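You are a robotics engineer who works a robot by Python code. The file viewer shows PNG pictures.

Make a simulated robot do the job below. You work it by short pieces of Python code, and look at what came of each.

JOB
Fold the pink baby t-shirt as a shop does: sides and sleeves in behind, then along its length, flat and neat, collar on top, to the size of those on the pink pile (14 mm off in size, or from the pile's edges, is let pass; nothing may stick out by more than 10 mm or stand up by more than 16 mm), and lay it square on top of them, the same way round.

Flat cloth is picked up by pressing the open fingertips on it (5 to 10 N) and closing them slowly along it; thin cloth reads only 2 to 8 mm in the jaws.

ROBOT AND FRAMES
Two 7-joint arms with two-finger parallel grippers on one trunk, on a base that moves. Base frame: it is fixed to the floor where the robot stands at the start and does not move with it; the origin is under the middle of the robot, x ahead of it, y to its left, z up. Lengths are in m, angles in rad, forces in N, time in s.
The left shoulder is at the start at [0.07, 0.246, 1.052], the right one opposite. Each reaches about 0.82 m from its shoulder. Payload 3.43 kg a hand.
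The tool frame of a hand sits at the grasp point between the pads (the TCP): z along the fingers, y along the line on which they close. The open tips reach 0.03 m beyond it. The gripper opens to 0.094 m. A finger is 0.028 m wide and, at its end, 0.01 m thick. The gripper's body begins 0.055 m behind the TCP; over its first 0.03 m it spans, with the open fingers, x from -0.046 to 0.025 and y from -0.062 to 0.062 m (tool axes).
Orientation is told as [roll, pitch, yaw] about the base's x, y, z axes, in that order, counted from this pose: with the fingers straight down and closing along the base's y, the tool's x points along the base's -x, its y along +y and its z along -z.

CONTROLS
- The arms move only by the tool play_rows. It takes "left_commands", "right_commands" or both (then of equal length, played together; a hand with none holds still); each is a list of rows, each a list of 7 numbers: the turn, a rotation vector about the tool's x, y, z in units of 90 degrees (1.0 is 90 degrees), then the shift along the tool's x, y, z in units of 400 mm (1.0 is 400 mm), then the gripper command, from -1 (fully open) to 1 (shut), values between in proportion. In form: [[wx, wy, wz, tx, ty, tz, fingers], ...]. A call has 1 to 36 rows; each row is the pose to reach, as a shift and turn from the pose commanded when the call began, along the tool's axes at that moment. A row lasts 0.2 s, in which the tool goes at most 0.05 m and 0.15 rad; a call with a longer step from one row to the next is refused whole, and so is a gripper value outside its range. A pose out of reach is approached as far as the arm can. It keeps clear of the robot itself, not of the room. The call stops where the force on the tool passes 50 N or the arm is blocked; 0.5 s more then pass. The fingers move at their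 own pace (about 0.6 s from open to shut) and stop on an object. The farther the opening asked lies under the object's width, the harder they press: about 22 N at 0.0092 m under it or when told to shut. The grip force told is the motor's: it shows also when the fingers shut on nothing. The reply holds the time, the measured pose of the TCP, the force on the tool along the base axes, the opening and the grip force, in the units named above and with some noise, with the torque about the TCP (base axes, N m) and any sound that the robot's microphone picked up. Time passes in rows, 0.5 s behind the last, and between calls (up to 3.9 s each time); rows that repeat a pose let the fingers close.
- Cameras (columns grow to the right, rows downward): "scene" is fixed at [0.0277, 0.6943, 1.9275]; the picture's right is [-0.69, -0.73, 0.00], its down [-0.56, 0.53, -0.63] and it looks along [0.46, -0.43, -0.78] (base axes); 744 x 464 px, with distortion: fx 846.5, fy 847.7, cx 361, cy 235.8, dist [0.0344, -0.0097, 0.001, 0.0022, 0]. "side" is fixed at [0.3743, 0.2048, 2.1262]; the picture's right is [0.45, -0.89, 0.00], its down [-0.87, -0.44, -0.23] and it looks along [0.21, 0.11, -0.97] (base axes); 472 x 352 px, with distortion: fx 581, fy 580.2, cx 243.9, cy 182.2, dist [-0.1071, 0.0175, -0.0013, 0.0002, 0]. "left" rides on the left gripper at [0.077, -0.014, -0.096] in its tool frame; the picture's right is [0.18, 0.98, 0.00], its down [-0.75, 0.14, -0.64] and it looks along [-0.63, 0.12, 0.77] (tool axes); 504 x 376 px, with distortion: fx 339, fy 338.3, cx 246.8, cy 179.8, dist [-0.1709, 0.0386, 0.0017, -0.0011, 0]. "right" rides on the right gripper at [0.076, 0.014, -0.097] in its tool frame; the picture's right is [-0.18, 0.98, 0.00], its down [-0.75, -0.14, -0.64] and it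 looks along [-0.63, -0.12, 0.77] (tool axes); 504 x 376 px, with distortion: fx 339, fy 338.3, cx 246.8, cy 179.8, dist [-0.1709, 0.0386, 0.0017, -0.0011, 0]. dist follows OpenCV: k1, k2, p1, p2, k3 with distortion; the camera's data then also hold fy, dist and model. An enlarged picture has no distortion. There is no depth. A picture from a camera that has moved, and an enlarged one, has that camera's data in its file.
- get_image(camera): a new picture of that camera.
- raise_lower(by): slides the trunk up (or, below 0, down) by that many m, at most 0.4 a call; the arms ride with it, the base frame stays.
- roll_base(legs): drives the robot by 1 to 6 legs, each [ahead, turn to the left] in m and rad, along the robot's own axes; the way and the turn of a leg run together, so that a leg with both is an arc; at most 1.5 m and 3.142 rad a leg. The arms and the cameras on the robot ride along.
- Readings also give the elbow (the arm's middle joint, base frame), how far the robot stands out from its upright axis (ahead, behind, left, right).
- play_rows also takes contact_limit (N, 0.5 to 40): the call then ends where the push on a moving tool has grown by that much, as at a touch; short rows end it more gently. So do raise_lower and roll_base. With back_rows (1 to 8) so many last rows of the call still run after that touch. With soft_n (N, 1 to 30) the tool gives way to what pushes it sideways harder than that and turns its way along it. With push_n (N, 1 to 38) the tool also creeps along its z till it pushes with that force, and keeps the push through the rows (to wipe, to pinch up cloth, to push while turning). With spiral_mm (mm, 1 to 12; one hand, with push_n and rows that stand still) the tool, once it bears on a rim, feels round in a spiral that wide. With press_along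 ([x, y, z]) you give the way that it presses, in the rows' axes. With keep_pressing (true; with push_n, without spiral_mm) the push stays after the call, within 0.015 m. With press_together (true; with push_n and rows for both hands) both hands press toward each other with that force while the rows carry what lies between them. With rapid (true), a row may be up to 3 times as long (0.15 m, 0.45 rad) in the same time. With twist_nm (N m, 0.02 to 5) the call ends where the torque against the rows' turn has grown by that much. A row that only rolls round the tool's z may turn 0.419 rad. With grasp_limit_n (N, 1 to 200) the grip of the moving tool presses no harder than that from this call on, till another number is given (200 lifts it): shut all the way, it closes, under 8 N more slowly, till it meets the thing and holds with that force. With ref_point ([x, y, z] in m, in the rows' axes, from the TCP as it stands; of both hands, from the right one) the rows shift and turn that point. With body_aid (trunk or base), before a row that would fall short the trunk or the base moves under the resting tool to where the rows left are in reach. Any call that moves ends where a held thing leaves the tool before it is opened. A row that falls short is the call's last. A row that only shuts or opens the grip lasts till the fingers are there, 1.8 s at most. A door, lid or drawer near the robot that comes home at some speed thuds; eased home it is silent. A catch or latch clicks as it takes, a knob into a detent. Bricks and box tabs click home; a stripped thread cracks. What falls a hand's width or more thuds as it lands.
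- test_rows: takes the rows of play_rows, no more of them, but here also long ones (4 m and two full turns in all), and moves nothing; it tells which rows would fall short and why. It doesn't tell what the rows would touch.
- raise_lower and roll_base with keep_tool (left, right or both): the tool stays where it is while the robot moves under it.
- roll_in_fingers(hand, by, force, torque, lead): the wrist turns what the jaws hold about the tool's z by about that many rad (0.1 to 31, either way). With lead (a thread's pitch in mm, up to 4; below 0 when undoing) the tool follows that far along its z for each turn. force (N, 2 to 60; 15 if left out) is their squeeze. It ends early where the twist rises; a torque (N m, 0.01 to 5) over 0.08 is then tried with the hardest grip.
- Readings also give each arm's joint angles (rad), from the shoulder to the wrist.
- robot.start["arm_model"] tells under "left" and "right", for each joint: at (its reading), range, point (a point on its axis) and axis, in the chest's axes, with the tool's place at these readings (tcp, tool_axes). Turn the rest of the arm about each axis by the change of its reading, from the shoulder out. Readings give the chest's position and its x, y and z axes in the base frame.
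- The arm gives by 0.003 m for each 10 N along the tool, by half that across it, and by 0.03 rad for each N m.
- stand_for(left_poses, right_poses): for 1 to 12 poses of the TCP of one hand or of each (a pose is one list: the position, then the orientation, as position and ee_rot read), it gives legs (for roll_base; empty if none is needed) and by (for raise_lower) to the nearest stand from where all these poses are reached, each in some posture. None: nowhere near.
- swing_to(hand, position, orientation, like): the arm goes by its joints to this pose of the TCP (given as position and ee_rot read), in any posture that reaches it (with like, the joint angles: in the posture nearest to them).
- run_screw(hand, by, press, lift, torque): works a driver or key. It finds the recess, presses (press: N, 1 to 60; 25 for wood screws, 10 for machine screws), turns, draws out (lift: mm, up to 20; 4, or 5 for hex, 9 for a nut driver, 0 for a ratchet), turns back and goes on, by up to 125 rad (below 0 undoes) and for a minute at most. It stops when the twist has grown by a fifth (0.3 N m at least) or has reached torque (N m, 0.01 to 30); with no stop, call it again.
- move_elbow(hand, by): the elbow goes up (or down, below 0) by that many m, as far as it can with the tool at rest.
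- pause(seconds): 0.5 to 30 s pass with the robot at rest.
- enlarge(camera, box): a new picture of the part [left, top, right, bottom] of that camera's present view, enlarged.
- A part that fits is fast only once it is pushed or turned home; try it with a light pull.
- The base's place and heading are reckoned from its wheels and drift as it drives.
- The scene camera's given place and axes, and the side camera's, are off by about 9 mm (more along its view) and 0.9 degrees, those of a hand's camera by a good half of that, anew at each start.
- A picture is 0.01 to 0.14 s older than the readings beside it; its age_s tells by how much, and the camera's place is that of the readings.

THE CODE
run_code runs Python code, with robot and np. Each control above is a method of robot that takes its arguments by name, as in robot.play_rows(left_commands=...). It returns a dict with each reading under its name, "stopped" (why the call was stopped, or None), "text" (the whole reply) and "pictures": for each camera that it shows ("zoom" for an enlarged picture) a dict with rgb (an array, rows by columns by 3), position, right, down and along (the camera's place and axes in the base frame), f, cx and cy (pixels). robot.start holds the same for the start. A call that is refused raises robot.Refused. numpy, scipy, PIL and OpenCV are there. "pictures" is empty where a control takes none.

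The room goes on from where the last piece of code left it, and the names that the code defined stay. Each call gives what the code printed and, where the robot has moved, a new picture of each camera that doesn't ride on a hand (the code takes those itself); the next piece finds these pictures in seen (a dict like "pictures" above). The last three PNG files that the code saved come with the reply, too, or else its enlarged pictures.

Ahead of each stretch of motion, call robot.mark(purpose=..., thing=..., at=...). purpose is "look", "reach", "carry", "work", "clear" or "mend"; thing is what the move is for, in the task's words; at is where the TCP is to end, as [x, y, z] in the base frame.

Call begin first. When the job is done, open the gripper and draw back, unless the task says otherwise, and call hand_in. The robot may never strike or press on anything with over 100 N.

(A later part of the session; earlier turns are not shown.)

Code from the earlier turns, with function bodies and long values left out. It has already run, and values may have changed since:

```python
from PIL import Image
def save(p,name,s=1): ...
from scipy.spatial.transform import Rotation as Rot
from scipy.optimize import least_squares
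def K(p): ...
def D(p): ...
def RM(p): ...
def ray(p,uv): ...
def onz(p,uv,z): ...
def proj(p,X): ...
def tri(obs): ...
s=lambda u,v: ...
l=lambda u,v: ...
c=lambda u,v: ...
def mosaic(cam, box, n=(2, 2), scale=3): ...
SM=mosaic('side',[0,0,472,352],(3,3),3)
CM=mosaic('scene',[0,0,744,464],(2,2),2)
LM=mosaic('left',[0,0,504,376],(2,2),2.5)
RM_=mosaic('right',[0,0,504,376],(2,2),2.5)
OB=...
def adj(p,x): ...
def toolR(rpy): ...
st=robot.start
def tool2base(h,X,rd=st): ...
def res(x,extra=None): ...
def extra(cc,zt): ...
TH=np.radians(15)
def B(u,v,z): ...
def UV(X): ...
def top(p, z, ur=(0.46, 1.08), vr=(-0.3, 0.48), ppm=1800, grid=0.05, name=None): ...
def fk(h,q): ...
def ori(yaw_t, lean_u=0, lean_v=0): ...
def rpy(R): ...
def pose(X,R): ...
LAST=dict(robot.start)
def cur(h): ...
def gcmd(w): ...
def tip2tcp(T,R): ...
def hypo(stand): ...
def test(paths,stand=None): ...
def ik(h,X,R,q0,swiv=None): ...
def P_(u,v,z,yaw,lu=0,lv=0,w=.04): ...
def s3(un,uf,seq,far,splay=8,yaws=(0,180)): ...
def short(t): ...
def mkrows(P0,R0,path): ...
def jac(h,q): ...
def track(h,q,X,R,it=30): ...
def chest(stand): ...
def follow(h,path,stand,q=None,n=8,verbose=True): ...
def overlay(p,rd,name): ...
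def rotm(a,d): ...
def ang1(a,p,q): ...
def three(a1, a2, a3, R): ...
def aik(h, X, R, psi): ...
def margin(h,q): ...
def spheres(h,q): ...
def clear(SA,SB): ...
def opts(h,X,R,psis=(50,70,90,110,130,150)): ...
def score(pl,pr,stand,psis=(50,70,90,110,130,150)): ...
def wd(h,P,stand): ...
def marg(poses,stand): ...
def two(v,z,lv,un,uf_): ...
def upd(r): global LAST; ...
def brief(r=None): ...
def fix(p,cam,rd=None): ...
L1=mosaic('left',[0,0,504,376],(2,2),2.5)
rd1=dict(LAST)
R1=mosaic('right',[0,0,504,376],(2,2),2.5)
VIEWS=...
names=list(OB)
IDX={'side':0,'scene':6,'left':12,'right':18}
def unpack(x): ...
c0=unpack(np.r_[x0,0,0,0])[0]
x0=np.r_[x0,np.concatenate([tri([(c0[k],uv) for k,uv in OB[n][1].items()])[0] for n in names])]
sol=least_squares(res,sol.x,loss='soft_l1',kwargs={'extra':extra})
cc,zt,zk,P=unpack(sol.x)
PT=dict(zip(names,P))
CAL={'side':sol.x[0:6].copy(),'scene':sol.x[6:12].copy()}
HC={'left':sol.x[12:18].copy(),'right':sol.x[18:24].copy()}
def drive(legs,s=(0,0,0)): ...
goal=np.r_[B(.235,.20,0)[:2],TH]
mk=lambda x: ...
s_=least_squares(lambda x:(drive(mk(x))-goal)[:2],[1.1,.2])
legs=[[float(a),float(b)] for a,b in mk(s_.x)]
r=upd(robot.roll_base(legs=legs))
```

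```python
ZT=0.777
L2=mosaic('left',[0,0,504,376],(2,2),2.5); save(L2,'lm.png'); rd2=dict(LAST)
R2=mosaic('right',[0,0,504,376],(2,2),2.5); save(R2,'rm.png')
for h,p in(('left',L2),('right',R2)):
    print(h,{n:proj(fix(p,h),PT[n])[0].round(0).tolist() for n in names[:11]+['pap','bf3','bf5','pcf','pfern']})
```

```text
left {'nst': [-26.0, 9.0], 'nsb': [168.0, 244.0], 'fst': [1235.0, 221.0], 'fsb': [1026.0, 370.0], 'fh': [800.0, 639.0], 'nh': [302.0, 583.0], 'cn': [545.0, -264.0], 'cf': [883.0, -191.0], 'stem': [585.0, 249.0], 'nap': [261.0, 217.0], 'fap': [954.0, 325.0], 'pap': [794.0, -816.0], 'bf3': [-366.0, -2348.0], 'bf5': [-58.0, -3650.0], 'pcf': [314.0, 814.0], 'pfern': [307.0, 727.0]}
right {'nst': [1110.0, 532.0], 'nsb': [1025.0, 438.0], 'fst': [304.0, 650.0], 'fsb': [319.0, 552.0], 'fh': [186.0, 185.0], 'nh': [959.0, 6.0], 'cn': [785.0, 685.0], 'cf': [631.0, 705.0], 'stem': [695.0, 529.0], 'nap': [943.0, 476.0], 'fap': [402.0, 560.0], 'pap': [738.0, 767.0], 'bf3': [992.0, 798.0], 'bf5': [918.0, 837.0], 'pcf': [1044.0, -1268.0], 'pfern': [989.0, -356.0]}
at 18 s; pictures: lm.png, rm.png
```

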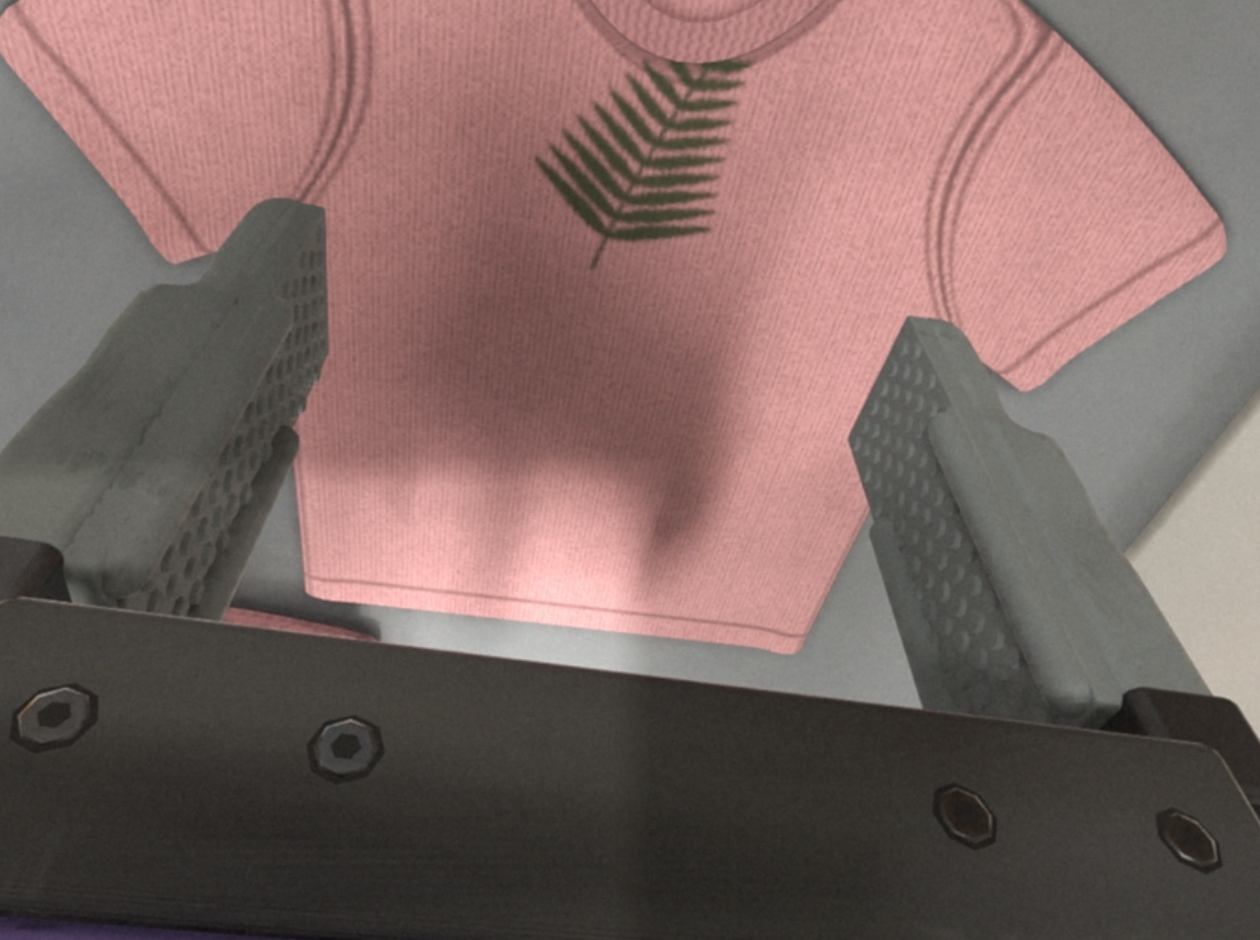

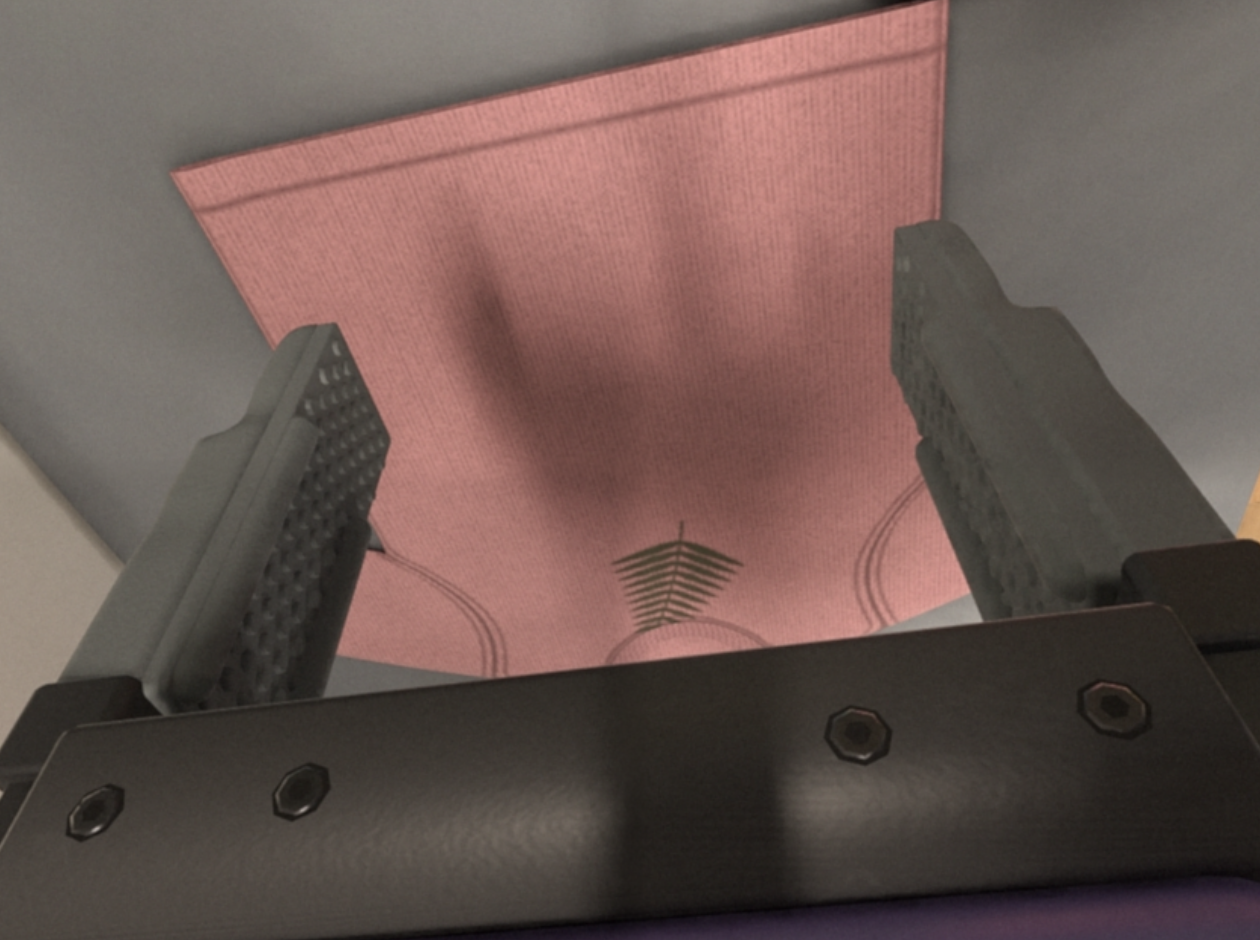

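```python
for n,o in {'nsb':{'l2':(173,264)},'fsb':{'l2':(1028,393)},'fh':{'l2':(797,654),'r2':(170,173)},'nh':{'l2':(307,595),'r2':(948,-3)},'stem':{'l2':(593,269),'r2':(682,520)},'fap':{'r2':(386,552)}}.items(): OB[n][1].update(o)
VIEWS['l2']=(L2,'left',rd2);VIEWS['r2']=(R2,'right',rd2)
PIV=np.array([.186,.248,0])
def drifted(p,d):
    # odometry -> true: turn d[2] about PIV, shift d[:2]
    q=dict(p);R=Rot.from_euler('z',d[2]).as_matrix()
    for k in('right','down','along'): q[k]=R@np.array(p[k])
    q['position']=R@(np.array(p['position'])-PIV)+PIV+[d[0],d[1],0]; return q
def unpack(x):
    cc={}
    for k,(p,cam,rd) in VIEWS.items():
        e=x[IDX[cam]:IDX[cam]+6]
        if rd is not None: R=toolR(rd[cam+'_ee_rot']); e=np.r_[R@e[:3],R@e[3:]]
        cc[k]=adj(p,e)
        if k in('l2','r2'): cc[k]=drifted(cc[k],x[-3:])
    return cc,x[24],x[25],x[26:-3].reshape(-1,3)
sol=least_squares(res,np.r_[sol.x,0,0,0],loss='soft_l1',kwargs={'extra':extra}); cc,zt,zk,P=unpack(sol.x);PT=dict(zip(names,P))
print(zt,zk,sol.cost,'drift',sol.x[-3:]); print(np.c_[np.degrees(sol.x[:24].reshape(4,6)[:,:3]),1000*sol.x[:24].reshape(4,6)[:,3:]].round(2))
for n in names[:11]+['tnr','pcn','pcf','psh','pfern']: print(n,UV(PT[n]).round(4),{k:(proj(cc[k],PT[n])[0]-uv).round(0).tolist() for k,uv in OB[n][1].items()})
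CAL={'side':sol.x[0:6].copy(),'scene':sol.x[6:12].copy()};HC={'left':sol.x[12:18].copy(),'right':sol.x[18:24].copy()}
DR=sol.x[-3:].copy()
```

```text
0.7783553140453028 0.7928719119355137 38.52962138635456 drift [-0.00592428  0.00174179  0.00905517]
[[-0.16 -0.44 -0.29  0.57  2.43  5.92]
 [ 0.75 -0.36 -0.09 13.18  0.22  0.78]
 [ 0.26 -0.12 -0.7  -0.32 -0.04  3.62]
 [-0.04 -0.25  0.13  4.72  1.49 -2.41]]
nst [0.564  0.2646 0.7813] {'s': [-1.0, -1.0], 'l': [-1.0, -0.0]}
nsb [0.6095 0.1913 0.7837] {'s': [-0.0, 2.0], 'l': [-1.0, -1.0], 'r': [0.0, 0.0], 'l2': [2.0, -1.0]}
fst [0.9998 0.2651 0.781 ] {'s': [-2.0, 0.0], 'c': [0.0, -4.0]}
fsb [0.9555 0.1906 0.7825] {'s': [1.0, -2.0], 'c': [-0.0, 1.0], 'r': [-1.0, 1.0], 'l2': [-1.0, -1.0]}
fh [0.9147 0.0019 0.7846] {'s': [1.0, 1.0], 'c': [-1.0, 1.0], 'l2': [1.0, -0.0], 'r2': [0.0, -1.0]}
nh [0.6464 0.0027 0.782 ] {'s': [-1.0, 0.0], 'l': [0.0, 2.0], 'l2': [-0.0, -1.0], 'r2': [0.0, -1.0]}
cn [0.7344 0.3595 0.7814] {'s': [-1.0, -2.0], 'l': [-0.0, -1.0], 'c': [1.0, -0.0]}
cf [0.8284 0.3593 0.7813] {'s': [-0.0, -0.0], 'l': [-0.0, 0.0], 'c': [0.0, 0.0]}
stem [0.7657 0.2151 0.7818] {'s': [1.0, 1.0], 'l': [0.0, 0.0], 'c': [0.0, 0.0], 'l2': [0.0, 1.0], 'r2': [1.0, 1.0]}
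nap [0.6461 0.2076 0.781 ] {'s': [-1.0, 1.0], 'l': [-0.0, 1.0]}
fap [0.9169 0.206  0.7812] {'s': [-0.0, 0.0], 'c': [-1.0, -1.0], 'r2': [0.0, -0.0]}
tnr [ 0.4914 -0.2646  0.7768] {'s': [-1.0, 1.0], 'c': [2.0, 1.0], 'r': [-2.0, 1.0], 'l1': [1.0, 0.0], 'r1': [-0.0, 2.0]}
pcn [ 0.5623 -0.1842  0.8073] {'s': [1.0, -1.0], 'c': [-1.0, 1.0], 'l1': [-1.0, 0.0], 'r1': [-0.0, 0.0]}
pcf [ 0.6489 -0.1851  0.8121] {'s': [-1.0, -2.0], 'c': [1.0, -1.0], 'r': [-1.0, -1.0]}
psh [ 0.5266 -0.1593  0.8094] {'l1': [-2.0, -0.0], 'r1': [-2.0, 0.0]}
pfern [ 0.6515 -0.083   0.8132] {'s': [1.0, 0.0], 'l1': [-0.0, -0.0], 'r': [1.0, 0.0]}
at 18 s; pictures: none, as the robot has not moved
```

```python
ZT=0.7775
def o2t(X,R):
    Rz=Rot.from_euler('z',DR[2]).as_matrix(); return Rz@(np.array(X)-PIV)+PIV+[DR[0],DR[1],0],Rz@R
def t2o(X):
    Rz=Rot.from_euler('z',DR[2]).as_matrix(); return Rz.T@(np.array(X)-PIV-[DR[0],DR[1],0])+PIV
def cur(h): return o2t(LAST[h+'_position'],toolR(LAST[h+'_ee_rot']))
def fix(p,cam,rd=None):
    if cam in CAL: return adj(p,CAL[cam])
    rd=rd or LAST; R=toolR(rd[cam+'_ee_rot']); x=HC[cam]; return drifted(adj(p,np.r_[R@x[:3],R@x[3:]]),DR)
def state(h):
    X,R=cur(h);T=UV(X+R[:,2]*.03);M=Rot.from_euler('z',-TH).as_matrix()@R@np.diag([-1.,1,-1])
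    a,b,c=Rot.from_matrix(M).as_euler('XYZ',degrees=True)
    return np.array([T[0],T[1],T[2]-ZT,c,-b,a,LAST[h+'_grip_width']])
def brief():
    r=LAST;print('t',r['clock'],'stopped',r['stopped'],'base',r.get('robot x, y, heading'),'chest z',r['chest position'][2])
    for h in('left','right'):
        s=state(h);print(h,'tip',s[:3].round(4),'yaw,lu,lv',s[3:6].round(1),'w',s[6],'gf',r[h+'_grip_force'],'F',r[h+'_contact_force'],'q',np.round(r[h+'_joint angles'],2))
from scipy.interpolate import PchipInterpolator
def spline(keys,n,ease=True):
    # keys: {hand: list of [u,v,z,yaw,lu,lv,w]} starting with the present state; common timing
    Ks={h:np.array(k,float) for h,k in keys.items()}
    seg=np.max([np.maximum(np.linalg.norm(np.diff(k[:,:3],axis=0),axis=1),np.radians(np.linalg.norm(np.diff(k[:,3:6],axis=0),axis=1))*.25) for k in Ks.values()],axis=0)+1e-3
    t=np.r_[0,np.cumsum(seg)];t/=t[-1]; s=np.linspace(0,1,n+1)[1:]
    if ease: s=.45*s+.55*(1-np.cos(np.pi*s))/2
    return {h:PchipInterpolator(t,k)(s) for h,k in Ks.items()}
def torows(tr): return {h+'_commands':mkrows(*cur(h),[P_(*k) for k in ks]) for h,ks in tr.items()}
def here(h,w=None,yaw=None):
    s=state(h)
    if w is not None: s[6]=w
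    if yaw is not None: s[3]+=360*np.round((yaw-s[3])/360)
    return list(s)
def chk(tr):
    t=short(robot.test_rows(**torows(tr))['text'])
    for h,rows in torows(tr).items():
        a=np.vstack([np.zeros(7),rows]);t+=' | %s step %.3f m %.3f rad'%(h[:5],np.linalg.norm(np.diff(a[:,3:6],axis=0),axis=1).max()*.4,np.linalg.norm(np.diff(a[:,:3],axis=0),axis=1).max()*np.pi/2)
    return t
def play(tr,**kw):
    r=upd(robot.play_rows(**torows(tr),**kw));brief();return r
def mark(p,k,thing='pink baby t-shirt'): robot.mark(purpose=p,thing=thing,at=[float(a) for a in t2o(P_(*k)[0])])
brief()
UF=.859
kl=[UF,.311,.012,-90,0,0,.05];kr=[UF,.021,.012,90,0,0,.05]
tr=spline({'left':[here('left'),[UF-.015,.311,.07,-90,0,0,.055],kl],'right':[here('right'),[UF-.015,.021,.07,90,0,0,.055],kr]},10)
t=chk(tr);print(t)
if t.startswith('OK'):
    mark('reach',kl);play(tr)
    def handpics(s=2):
        o={}
        for h in('left','right'): o[h]=robot.get_image(camera=h)['pictures'][h]
        Image.fromarray(np.hstack([o[h]['rgb'][::-1,::-1] for h in o]).astype(np.uint8)).resize((int(1008*1.5),int(376*1.5)),Image.LANCZOS).save('hands.png');return o
    hp=handpics()
```

```text
t 18.0 stopped None base [0.1853, 0.2472, 0.229] chest z 1.1521
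left tip [0.7614 0.2932 0.173 ] yaw,lu,lv [-91.5   0.1  -0. ] w 0.0939 gf 0.2 F [-0.5, -0.3, 0.1] q [ 1.76  0.59  1.38  1.64 -0.86 -1.78  0.02]
right tip [0.7539 0.0008 0.1727] yaw,lu,lv [88.7  0.   0.1] w 0.0939 gf 0.0 F [-0.1, -0.2, -0.9] q [ 1.72  0.78  1.44  1.71 -0.88 -1.85 -0.06]
OK | left_ step 0.025 m 0.006 rad | right step 0.025 m 0.005 rad
t 20.6 stopped None base [0.1853, 0.2472, 0.229] chest z 1.1506
left tip [0.8591 0.3114 0.0121] yaw,lu,lv [-90.   -0.    0.1] w 0.0502 gf 0.0 F [-0.7, 0.1, 0.3] q [ 1.43  0.33  1.36  1.   -1.1  -1.52 -0.41]
right tip [0.8594 0.0208 0.0117] yaw,lu,lv [90.  -0.3 -0.1] w 0.0502 gf 0.0 F [-0.3, 0.5, 0.1] q [ 1.4   0.36  1.43  0.97 -1.13 -1.56 -0.52]
at 21 s; pictures: scene, side, hands.png
```

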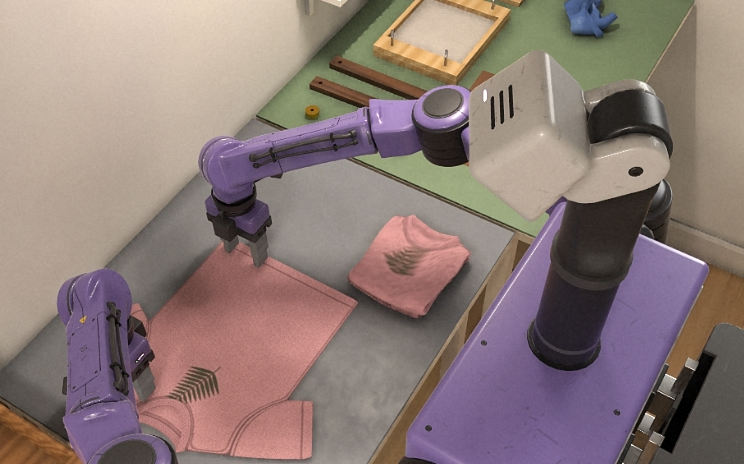

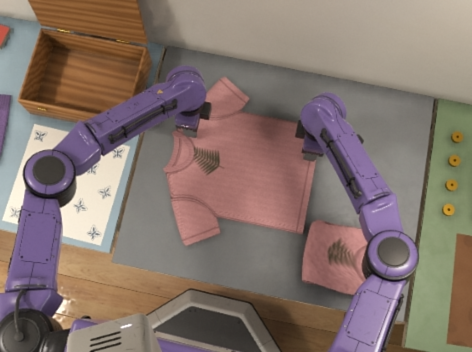

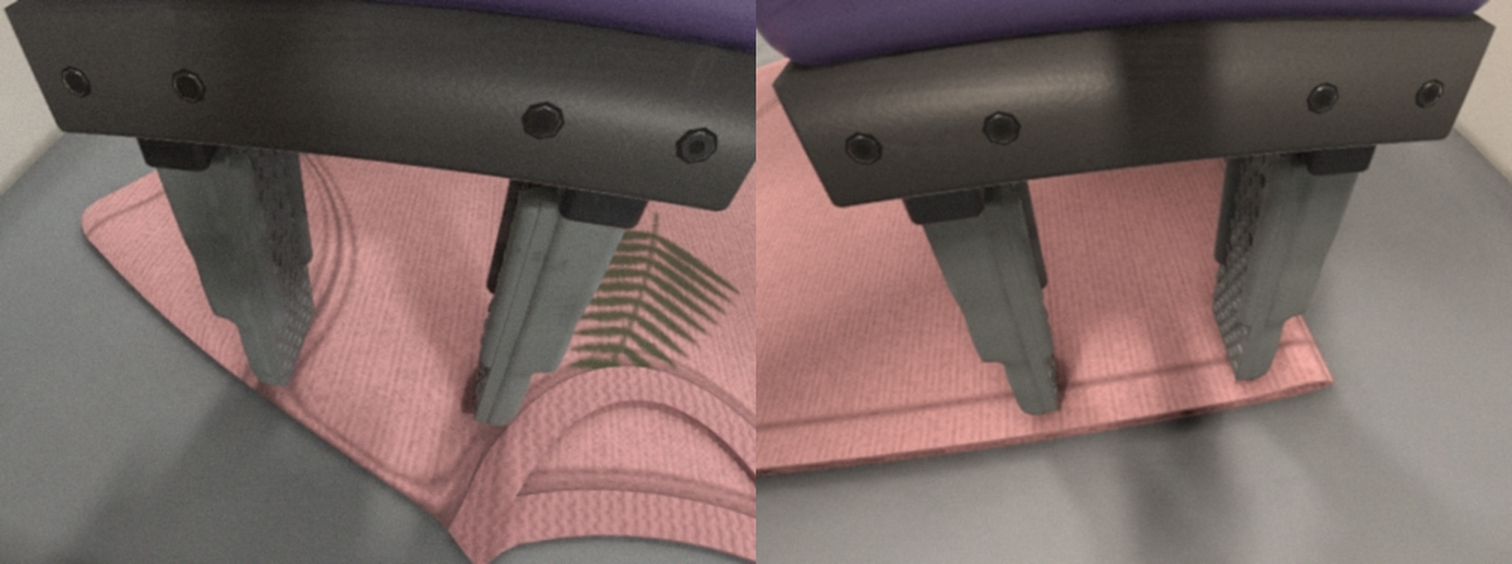

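```python
a=top(fix(hp['left'],'left'),.783,ur=(.76,.96),vr=(.25,.38),ppm=4000,grid=.01)
b=top(fix(hp['right'],'right'),.783,ur=(.76,.96),vr=(-.03,.10),ppm=4000,grid=.01)
Image.fromarray(np.hstack([a,b])).save('t.png')
```

```text
at 21 s; pictures: t.png
```

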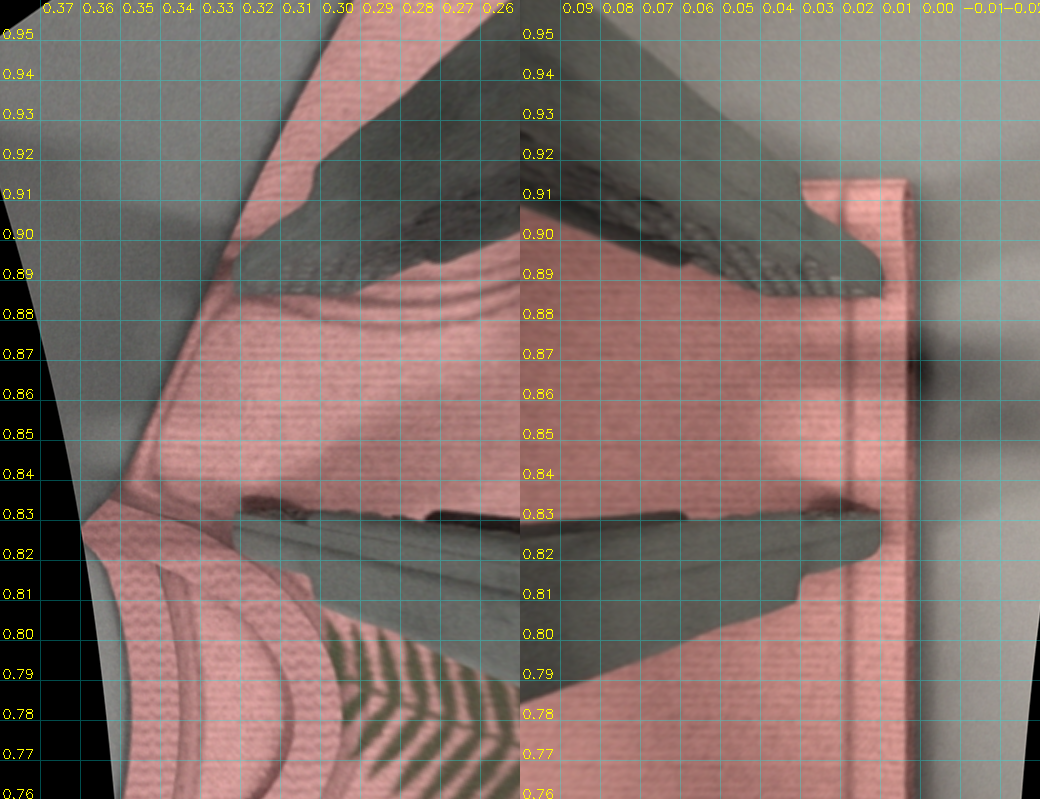

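```python
def grip_rows(ws): return [[0,0,0,0,0,0,gcmd(w)] for w in ws]
mark('reach',[UF,.311,.003,-90,0,0,0])
ws=[.05]*6+[.046,.042,.038,.034,.030,.026]
r=upd(robot.play_rows(left_commands=grip_rows(ws),right_commands=grip_rows(ws),push_n=7));brief();print(r['text'][-400:]);hp=handpics()
```

```text
t 33.7 stopped None base [0.1853, 0.2472, 0.229] chest z 1.1506
left tip [0.8582 0.3114 0.0048] yaw,lu,lv [-90.    0.1   0.1] w 0.0258 gf 0.1 F [-0.9, -0.7, 7.9] q [ 1.43  0.32  1.33  0.98 -1.1  -1.5  -0.44]
right tip [0.8583 0.0207 0.0053] yaw,lu,lv [89.7  0.3 -0.1] w 0.0262 gf 0.4 F [-0.8, 0.9, 6.1] q [ 1.4   0.36  1.4   0.96 -1.13 -1.52 -0.52]
 0.014, 1.097]
left joints allow a turn about the tool's z of: [2.618, -4.189]
right joints allow a turn about the tool's z of: [3.665, -2.443]
trunk travel left (down, up): [-0.732, 0.108]
robot x, y, heading: [0.1853, 0.2472, 0.229]
stands out: [0.68, 0.27, 0.38, 0.39]
chest position: [0.1847, 0.2471, 1.1506]
chest axes: [[0.9742, 0.2256, 0.0016], [-0.2256, 0.9742, 0.0], [-0.0015, -0.0003, 1.0]]
at 34 s; pictures: scene, side, hands.png
```

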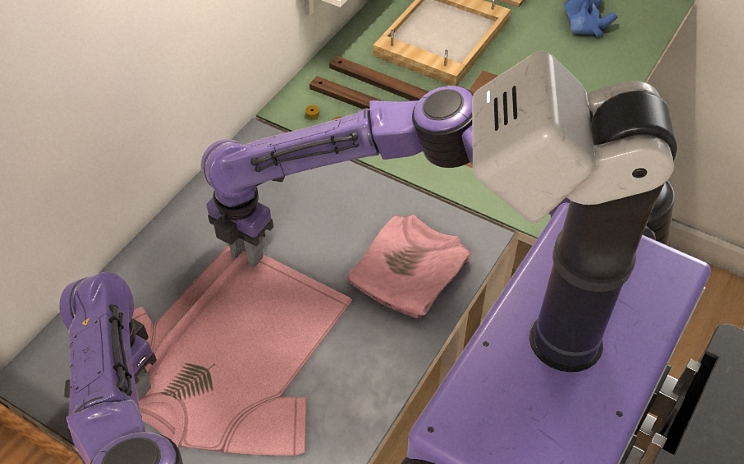

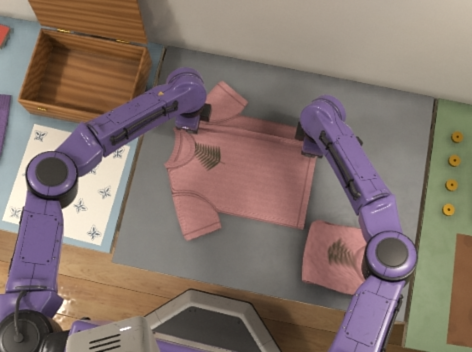

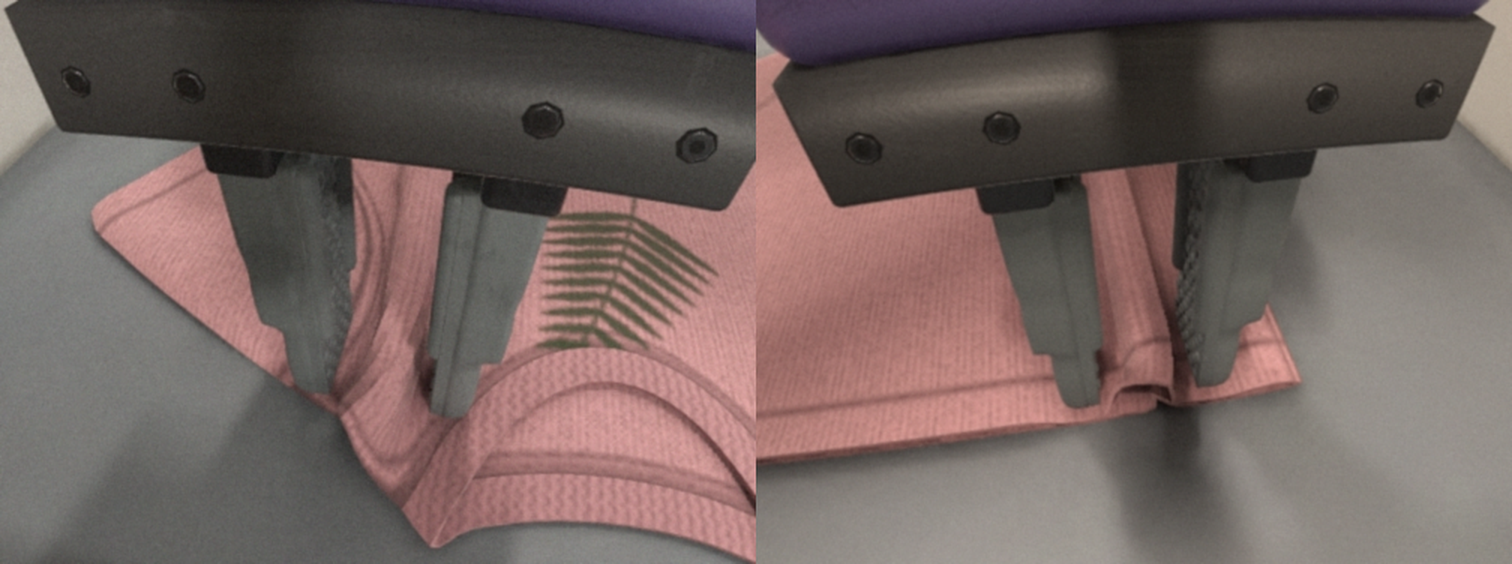

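```python
def zoomhand(h,box,name):
    p=robot.enlarge(camera=h,box=box)['pictures']['zoom'];Image.fromarray(p['rgb'][::-1,::-1].astype(np.uint8)).resize((1008,int(1008*p['rgb'].shape[0]/p['rgb'].shape[1])),Image.LANCZOS).save(name);return p
zoomhand('right',[130,80,330,200],'zr.png');zoomhand('left',[150,20,350,190],'zl.png');
```

```text
at 34 s; pictures: zr.png, zl.png
```

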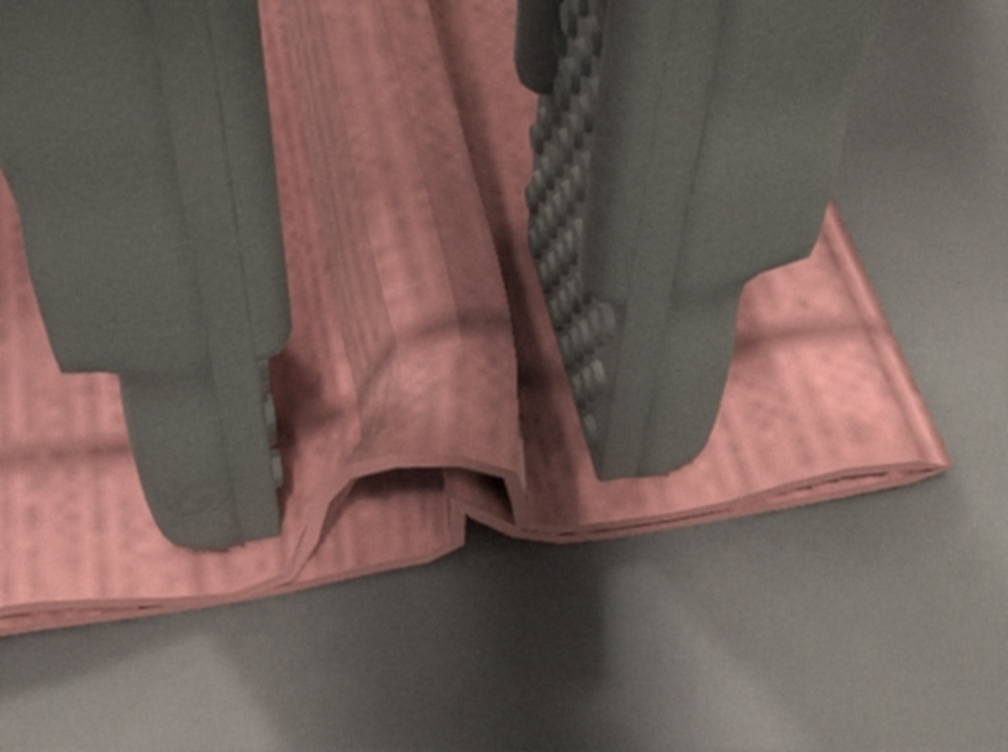

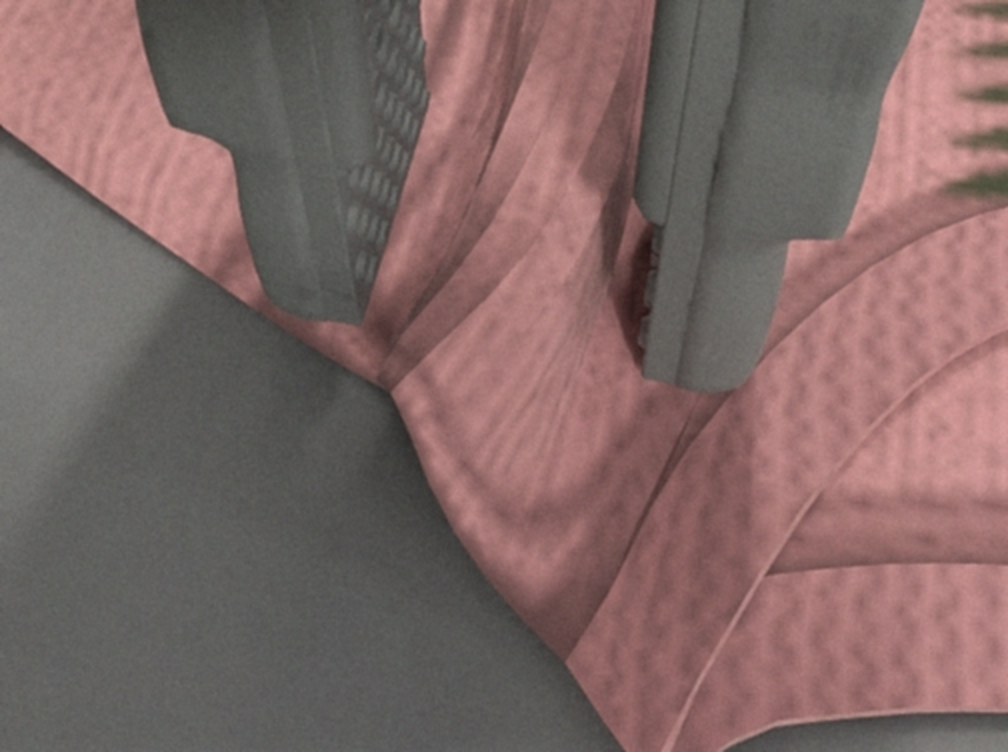

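```python
ws=[.022,.018,.014,.010,.006,0,0,0]
r=upd(robot.play_rows(left_commands=grip_rows(ws),right_commands=grip_rows(ws),push_n=8));brief()
zoomhand('right',[130,80,330,200],'zr.png');zoomhand('left',[150,20,350,190],'zl.png');
```

```text
t 41.3 stopped None base [0.1853, 0.2472, 0.229] chest z 1.1506
left tip [0.8582 0.3115 0.0049] yaw,lu,lv [-89.8   0.3   0.3] w 0.0072 gf 2.2 F [-0.8, -0.2, 7.6] q [ 1.43  0.31  1.32  0.98 -1.1  -1.49 -0.43]
right tip [0.8584 0.0209 0.0054] yaw,lu,lv [89.9  0.2 -0.1] w 0.0042 gf 21.9 F [-0.4, 1.8, 7.8] q [ 1.4   0.36  1.39  0.96 -1.12 -1.52 -0.53]
at 41 s; pictures: scene, side, zr.png, zl.png
```

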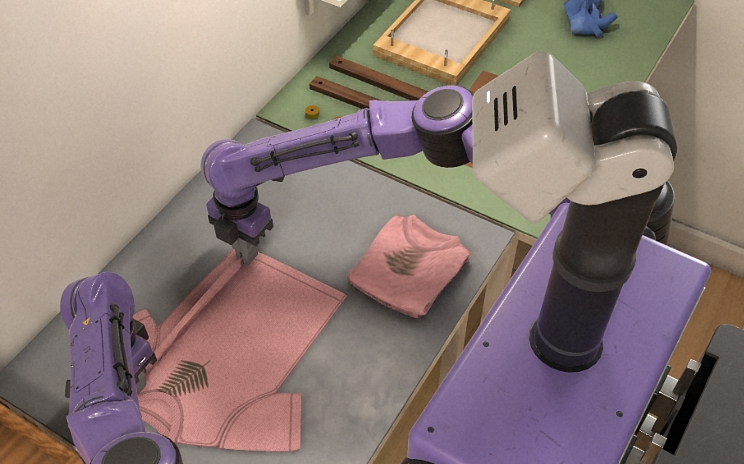

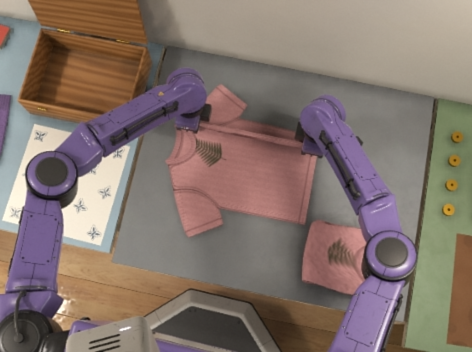

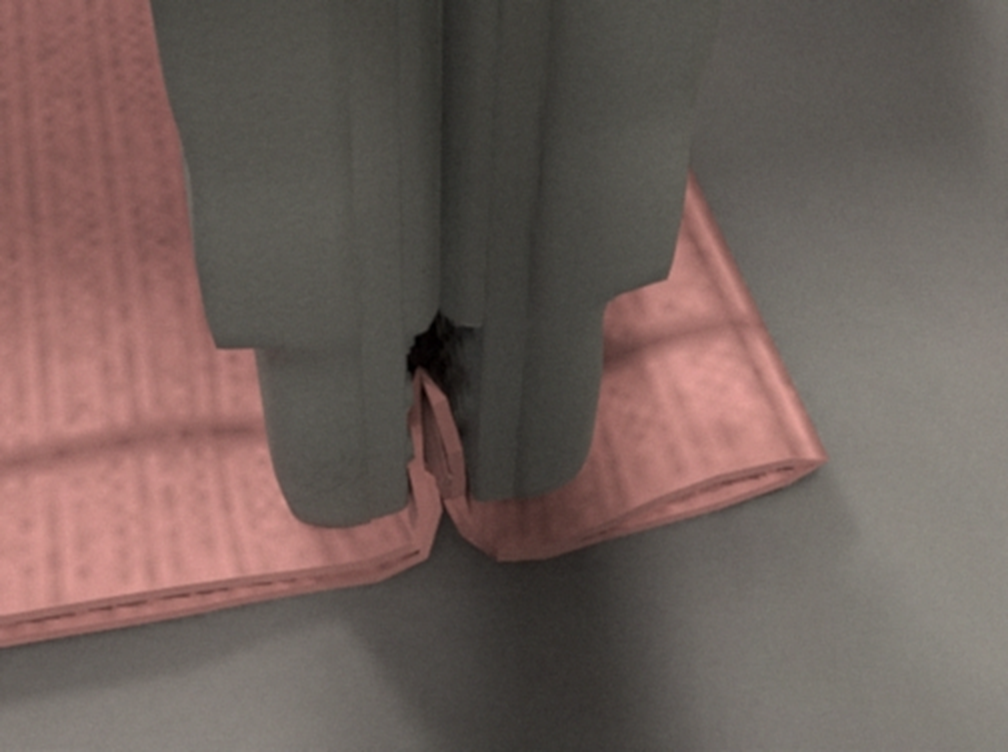

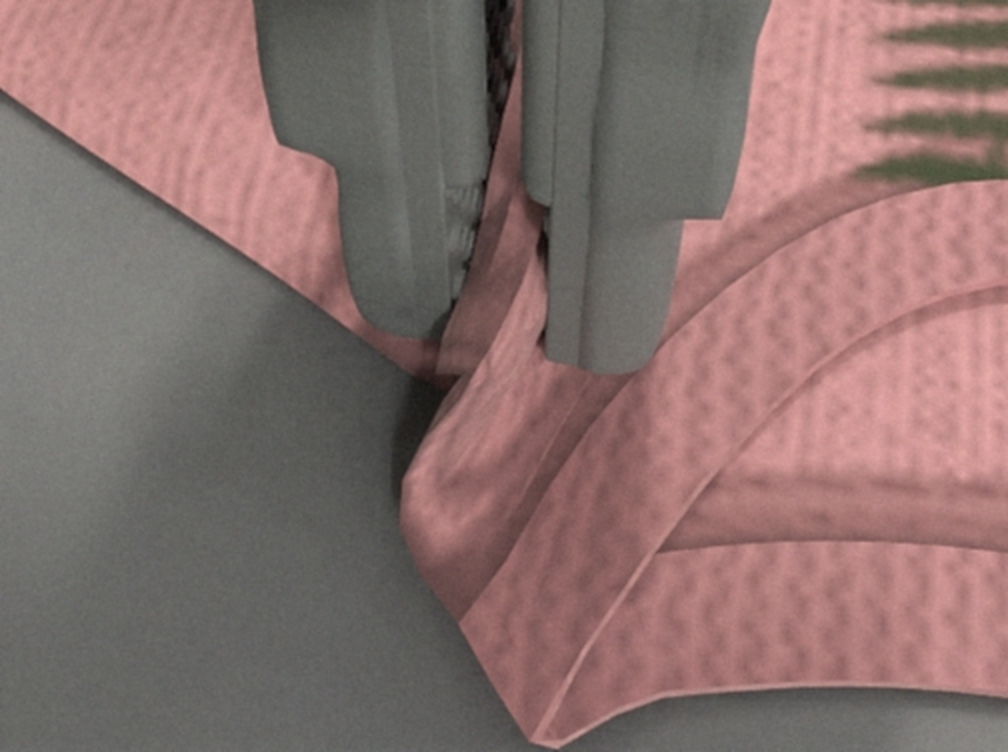

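```python
r=robot.get_image(camera='left');print(r['text']);print([k for k in r])
```

```text
taken
['stopped', 'text', 'taken', 'pictures']
at 41 s; pictures: none, as the robot has not moved
```

```python
mark('work',[.857,.311,.045,-90,4,0,0])
zs=[.005,.006,.012,.022,.034,.045]
tr={'left':[[.858,.3115,z,-90,z*90-.4,0,0] for z in zs],'right':[[.858,.021,z,90,z*90-.4,0,0] for z in zs]}
print(chk(tr));play(tr);hp=handpics()
```

```text
OK | left_ step 0.012 m 0.019 rad | right step 0.012 m 0.019 rad
t 43.2 stopped None base [0.1853, 0.2472, 0.229] chest z 1.1506
left tip [0.8584 0.3111 0.0401] yaw,lu,lv [-90.3   3.4  -0.2] w 0.0042 gf 21.0 F [-0.5, -0.7, -0.5] q [ 1.52  0.39  1.3   1.15 -1.11 -1.48 -0.36]
right tip [0.8589 0.0203 0.0397] yaw,lu,lv [89.9  3.5 -0. ] w 0.0042 gf 22.1 F [-0.1, 0.6, 0.3] q [ 1.48  0.44  1.36  1.13 -1.14 -1.5  -0.45]
at 43 s; pictures: scene, side, hands.png
```

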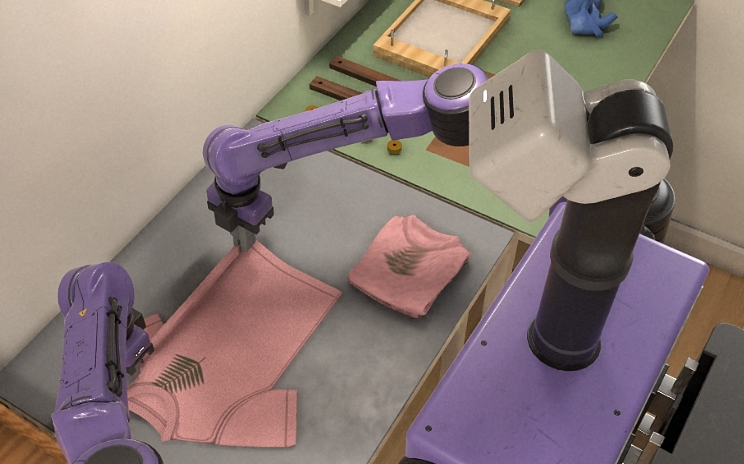

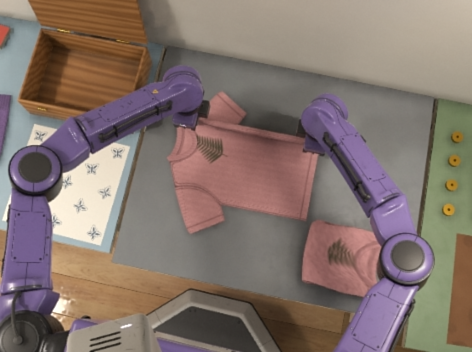

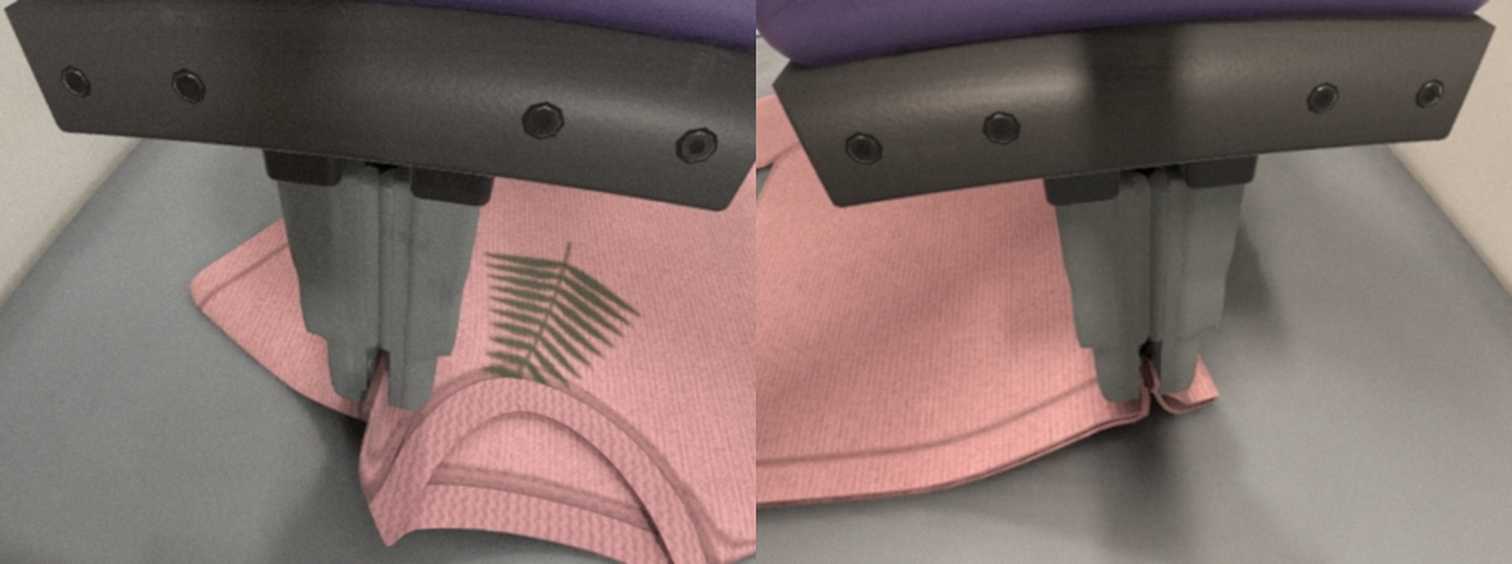

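```python
kl=[.845,.336,.255,-90,25,0,0];kr=[.845,.045,.255,90,25,0,0]
tr=spline({'left':[here('left',0),[.845,.322,.15,-90,14,0,0],kl],'right':[here('right',0),[.845,.031,.15,90,14,0,0],kr]},14)
t=chk(tr);print(t)
if t.startswith('OK'):
    mark('work',[.845,.336,.315,-90,25,0,0]);play(tr)
    upd(robot.raise_lower(by=.06));brief();hp=handpics()
```

```text
OK | left_ step 0.020 m 0.035 rad | right step 0.020 m 0.035 rad
t 46.8 stopped None base [0.1853, 0.2472, 0.229] chest z 1.1511
left tip [0.8458 0.3365 0.2554] yaw,lu,lv [-90.   24.8  -0.1] w 0.0042 gf 20.9 F [-1.3, -0.8, -1.9] q [ 1.92  0.71  1.36  1.7  -1.2  -1.58 -0.07]
right tip [0.8452 0.0453 0.2552] yaw,lu,lv [90.  24.8  0.1] w 0.0042 gf 21.7 F [0.6, 0.5, -0.3] q [ 1.86  0.65  1.43  1.65 -1.22 -1.61 -0.1 ]
t 48.4 stopped None base [0.1853, 0.2472, 0.229] chest z 1.2105
left tip [0.8456 0.3365 0.3143] yaw,lu,lv [-90.   24.8  -0.1] w 0.0042 gf 21.4 F [-1.2, -0.4, -1.9] q [ 1.91  0.71  1.38  1.7  -1.21 -1.59 -0.06]
right tip [0.8454 0.0453 0.315 ] yaw,lu,lv [90.2 24.8  0.2] w 0.0042 gf 22.4 F [0.2, 0.6, 0.7] q [ 1.85  0.65  1.45  1.65 -1.22 -1.62 -0.09]
at 49 s; pictures: scene, side, hands.png
```

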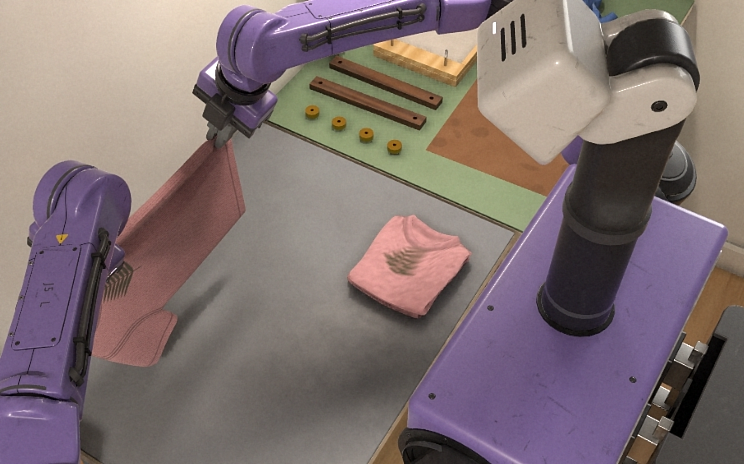

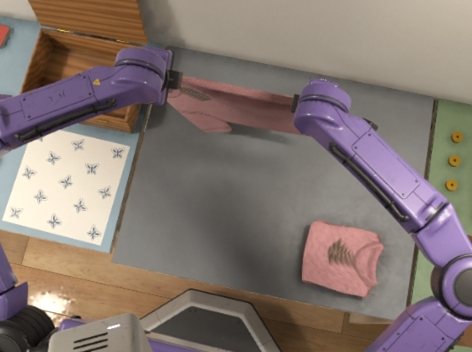

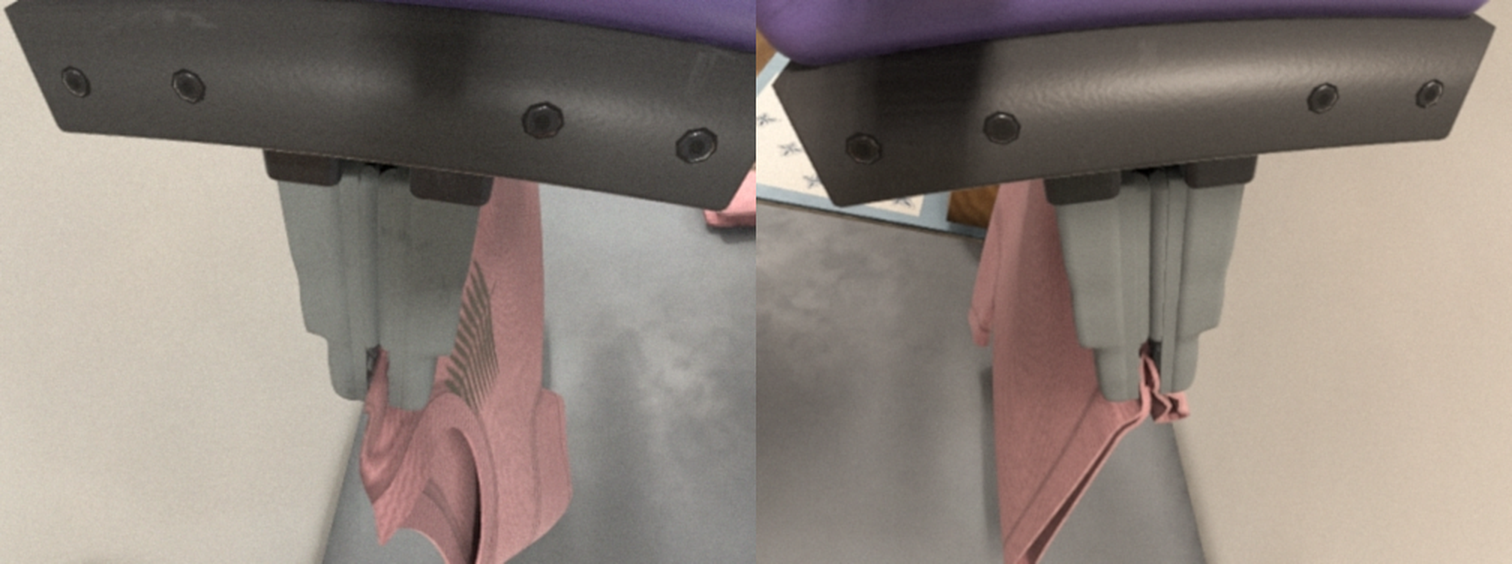

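```python
a=robot.enlarge(camera='scene',box=[60,120,300,390]);b=robot.enlarge(camera='side',box=[150,55,330,160])
zoomhand('right',[130,0,380,200],'zr.png');
Image.fromarray(a['pictures']['zoom']['rgb']).resize((1488,928),Image.LANCZOS).crop((300,0,1200,928)).save('za.png');save(b['pictures']['zoom'],'zb.png',2)
```

```text
at 49 s; pictures: zr.png, za.png, zb.png
```

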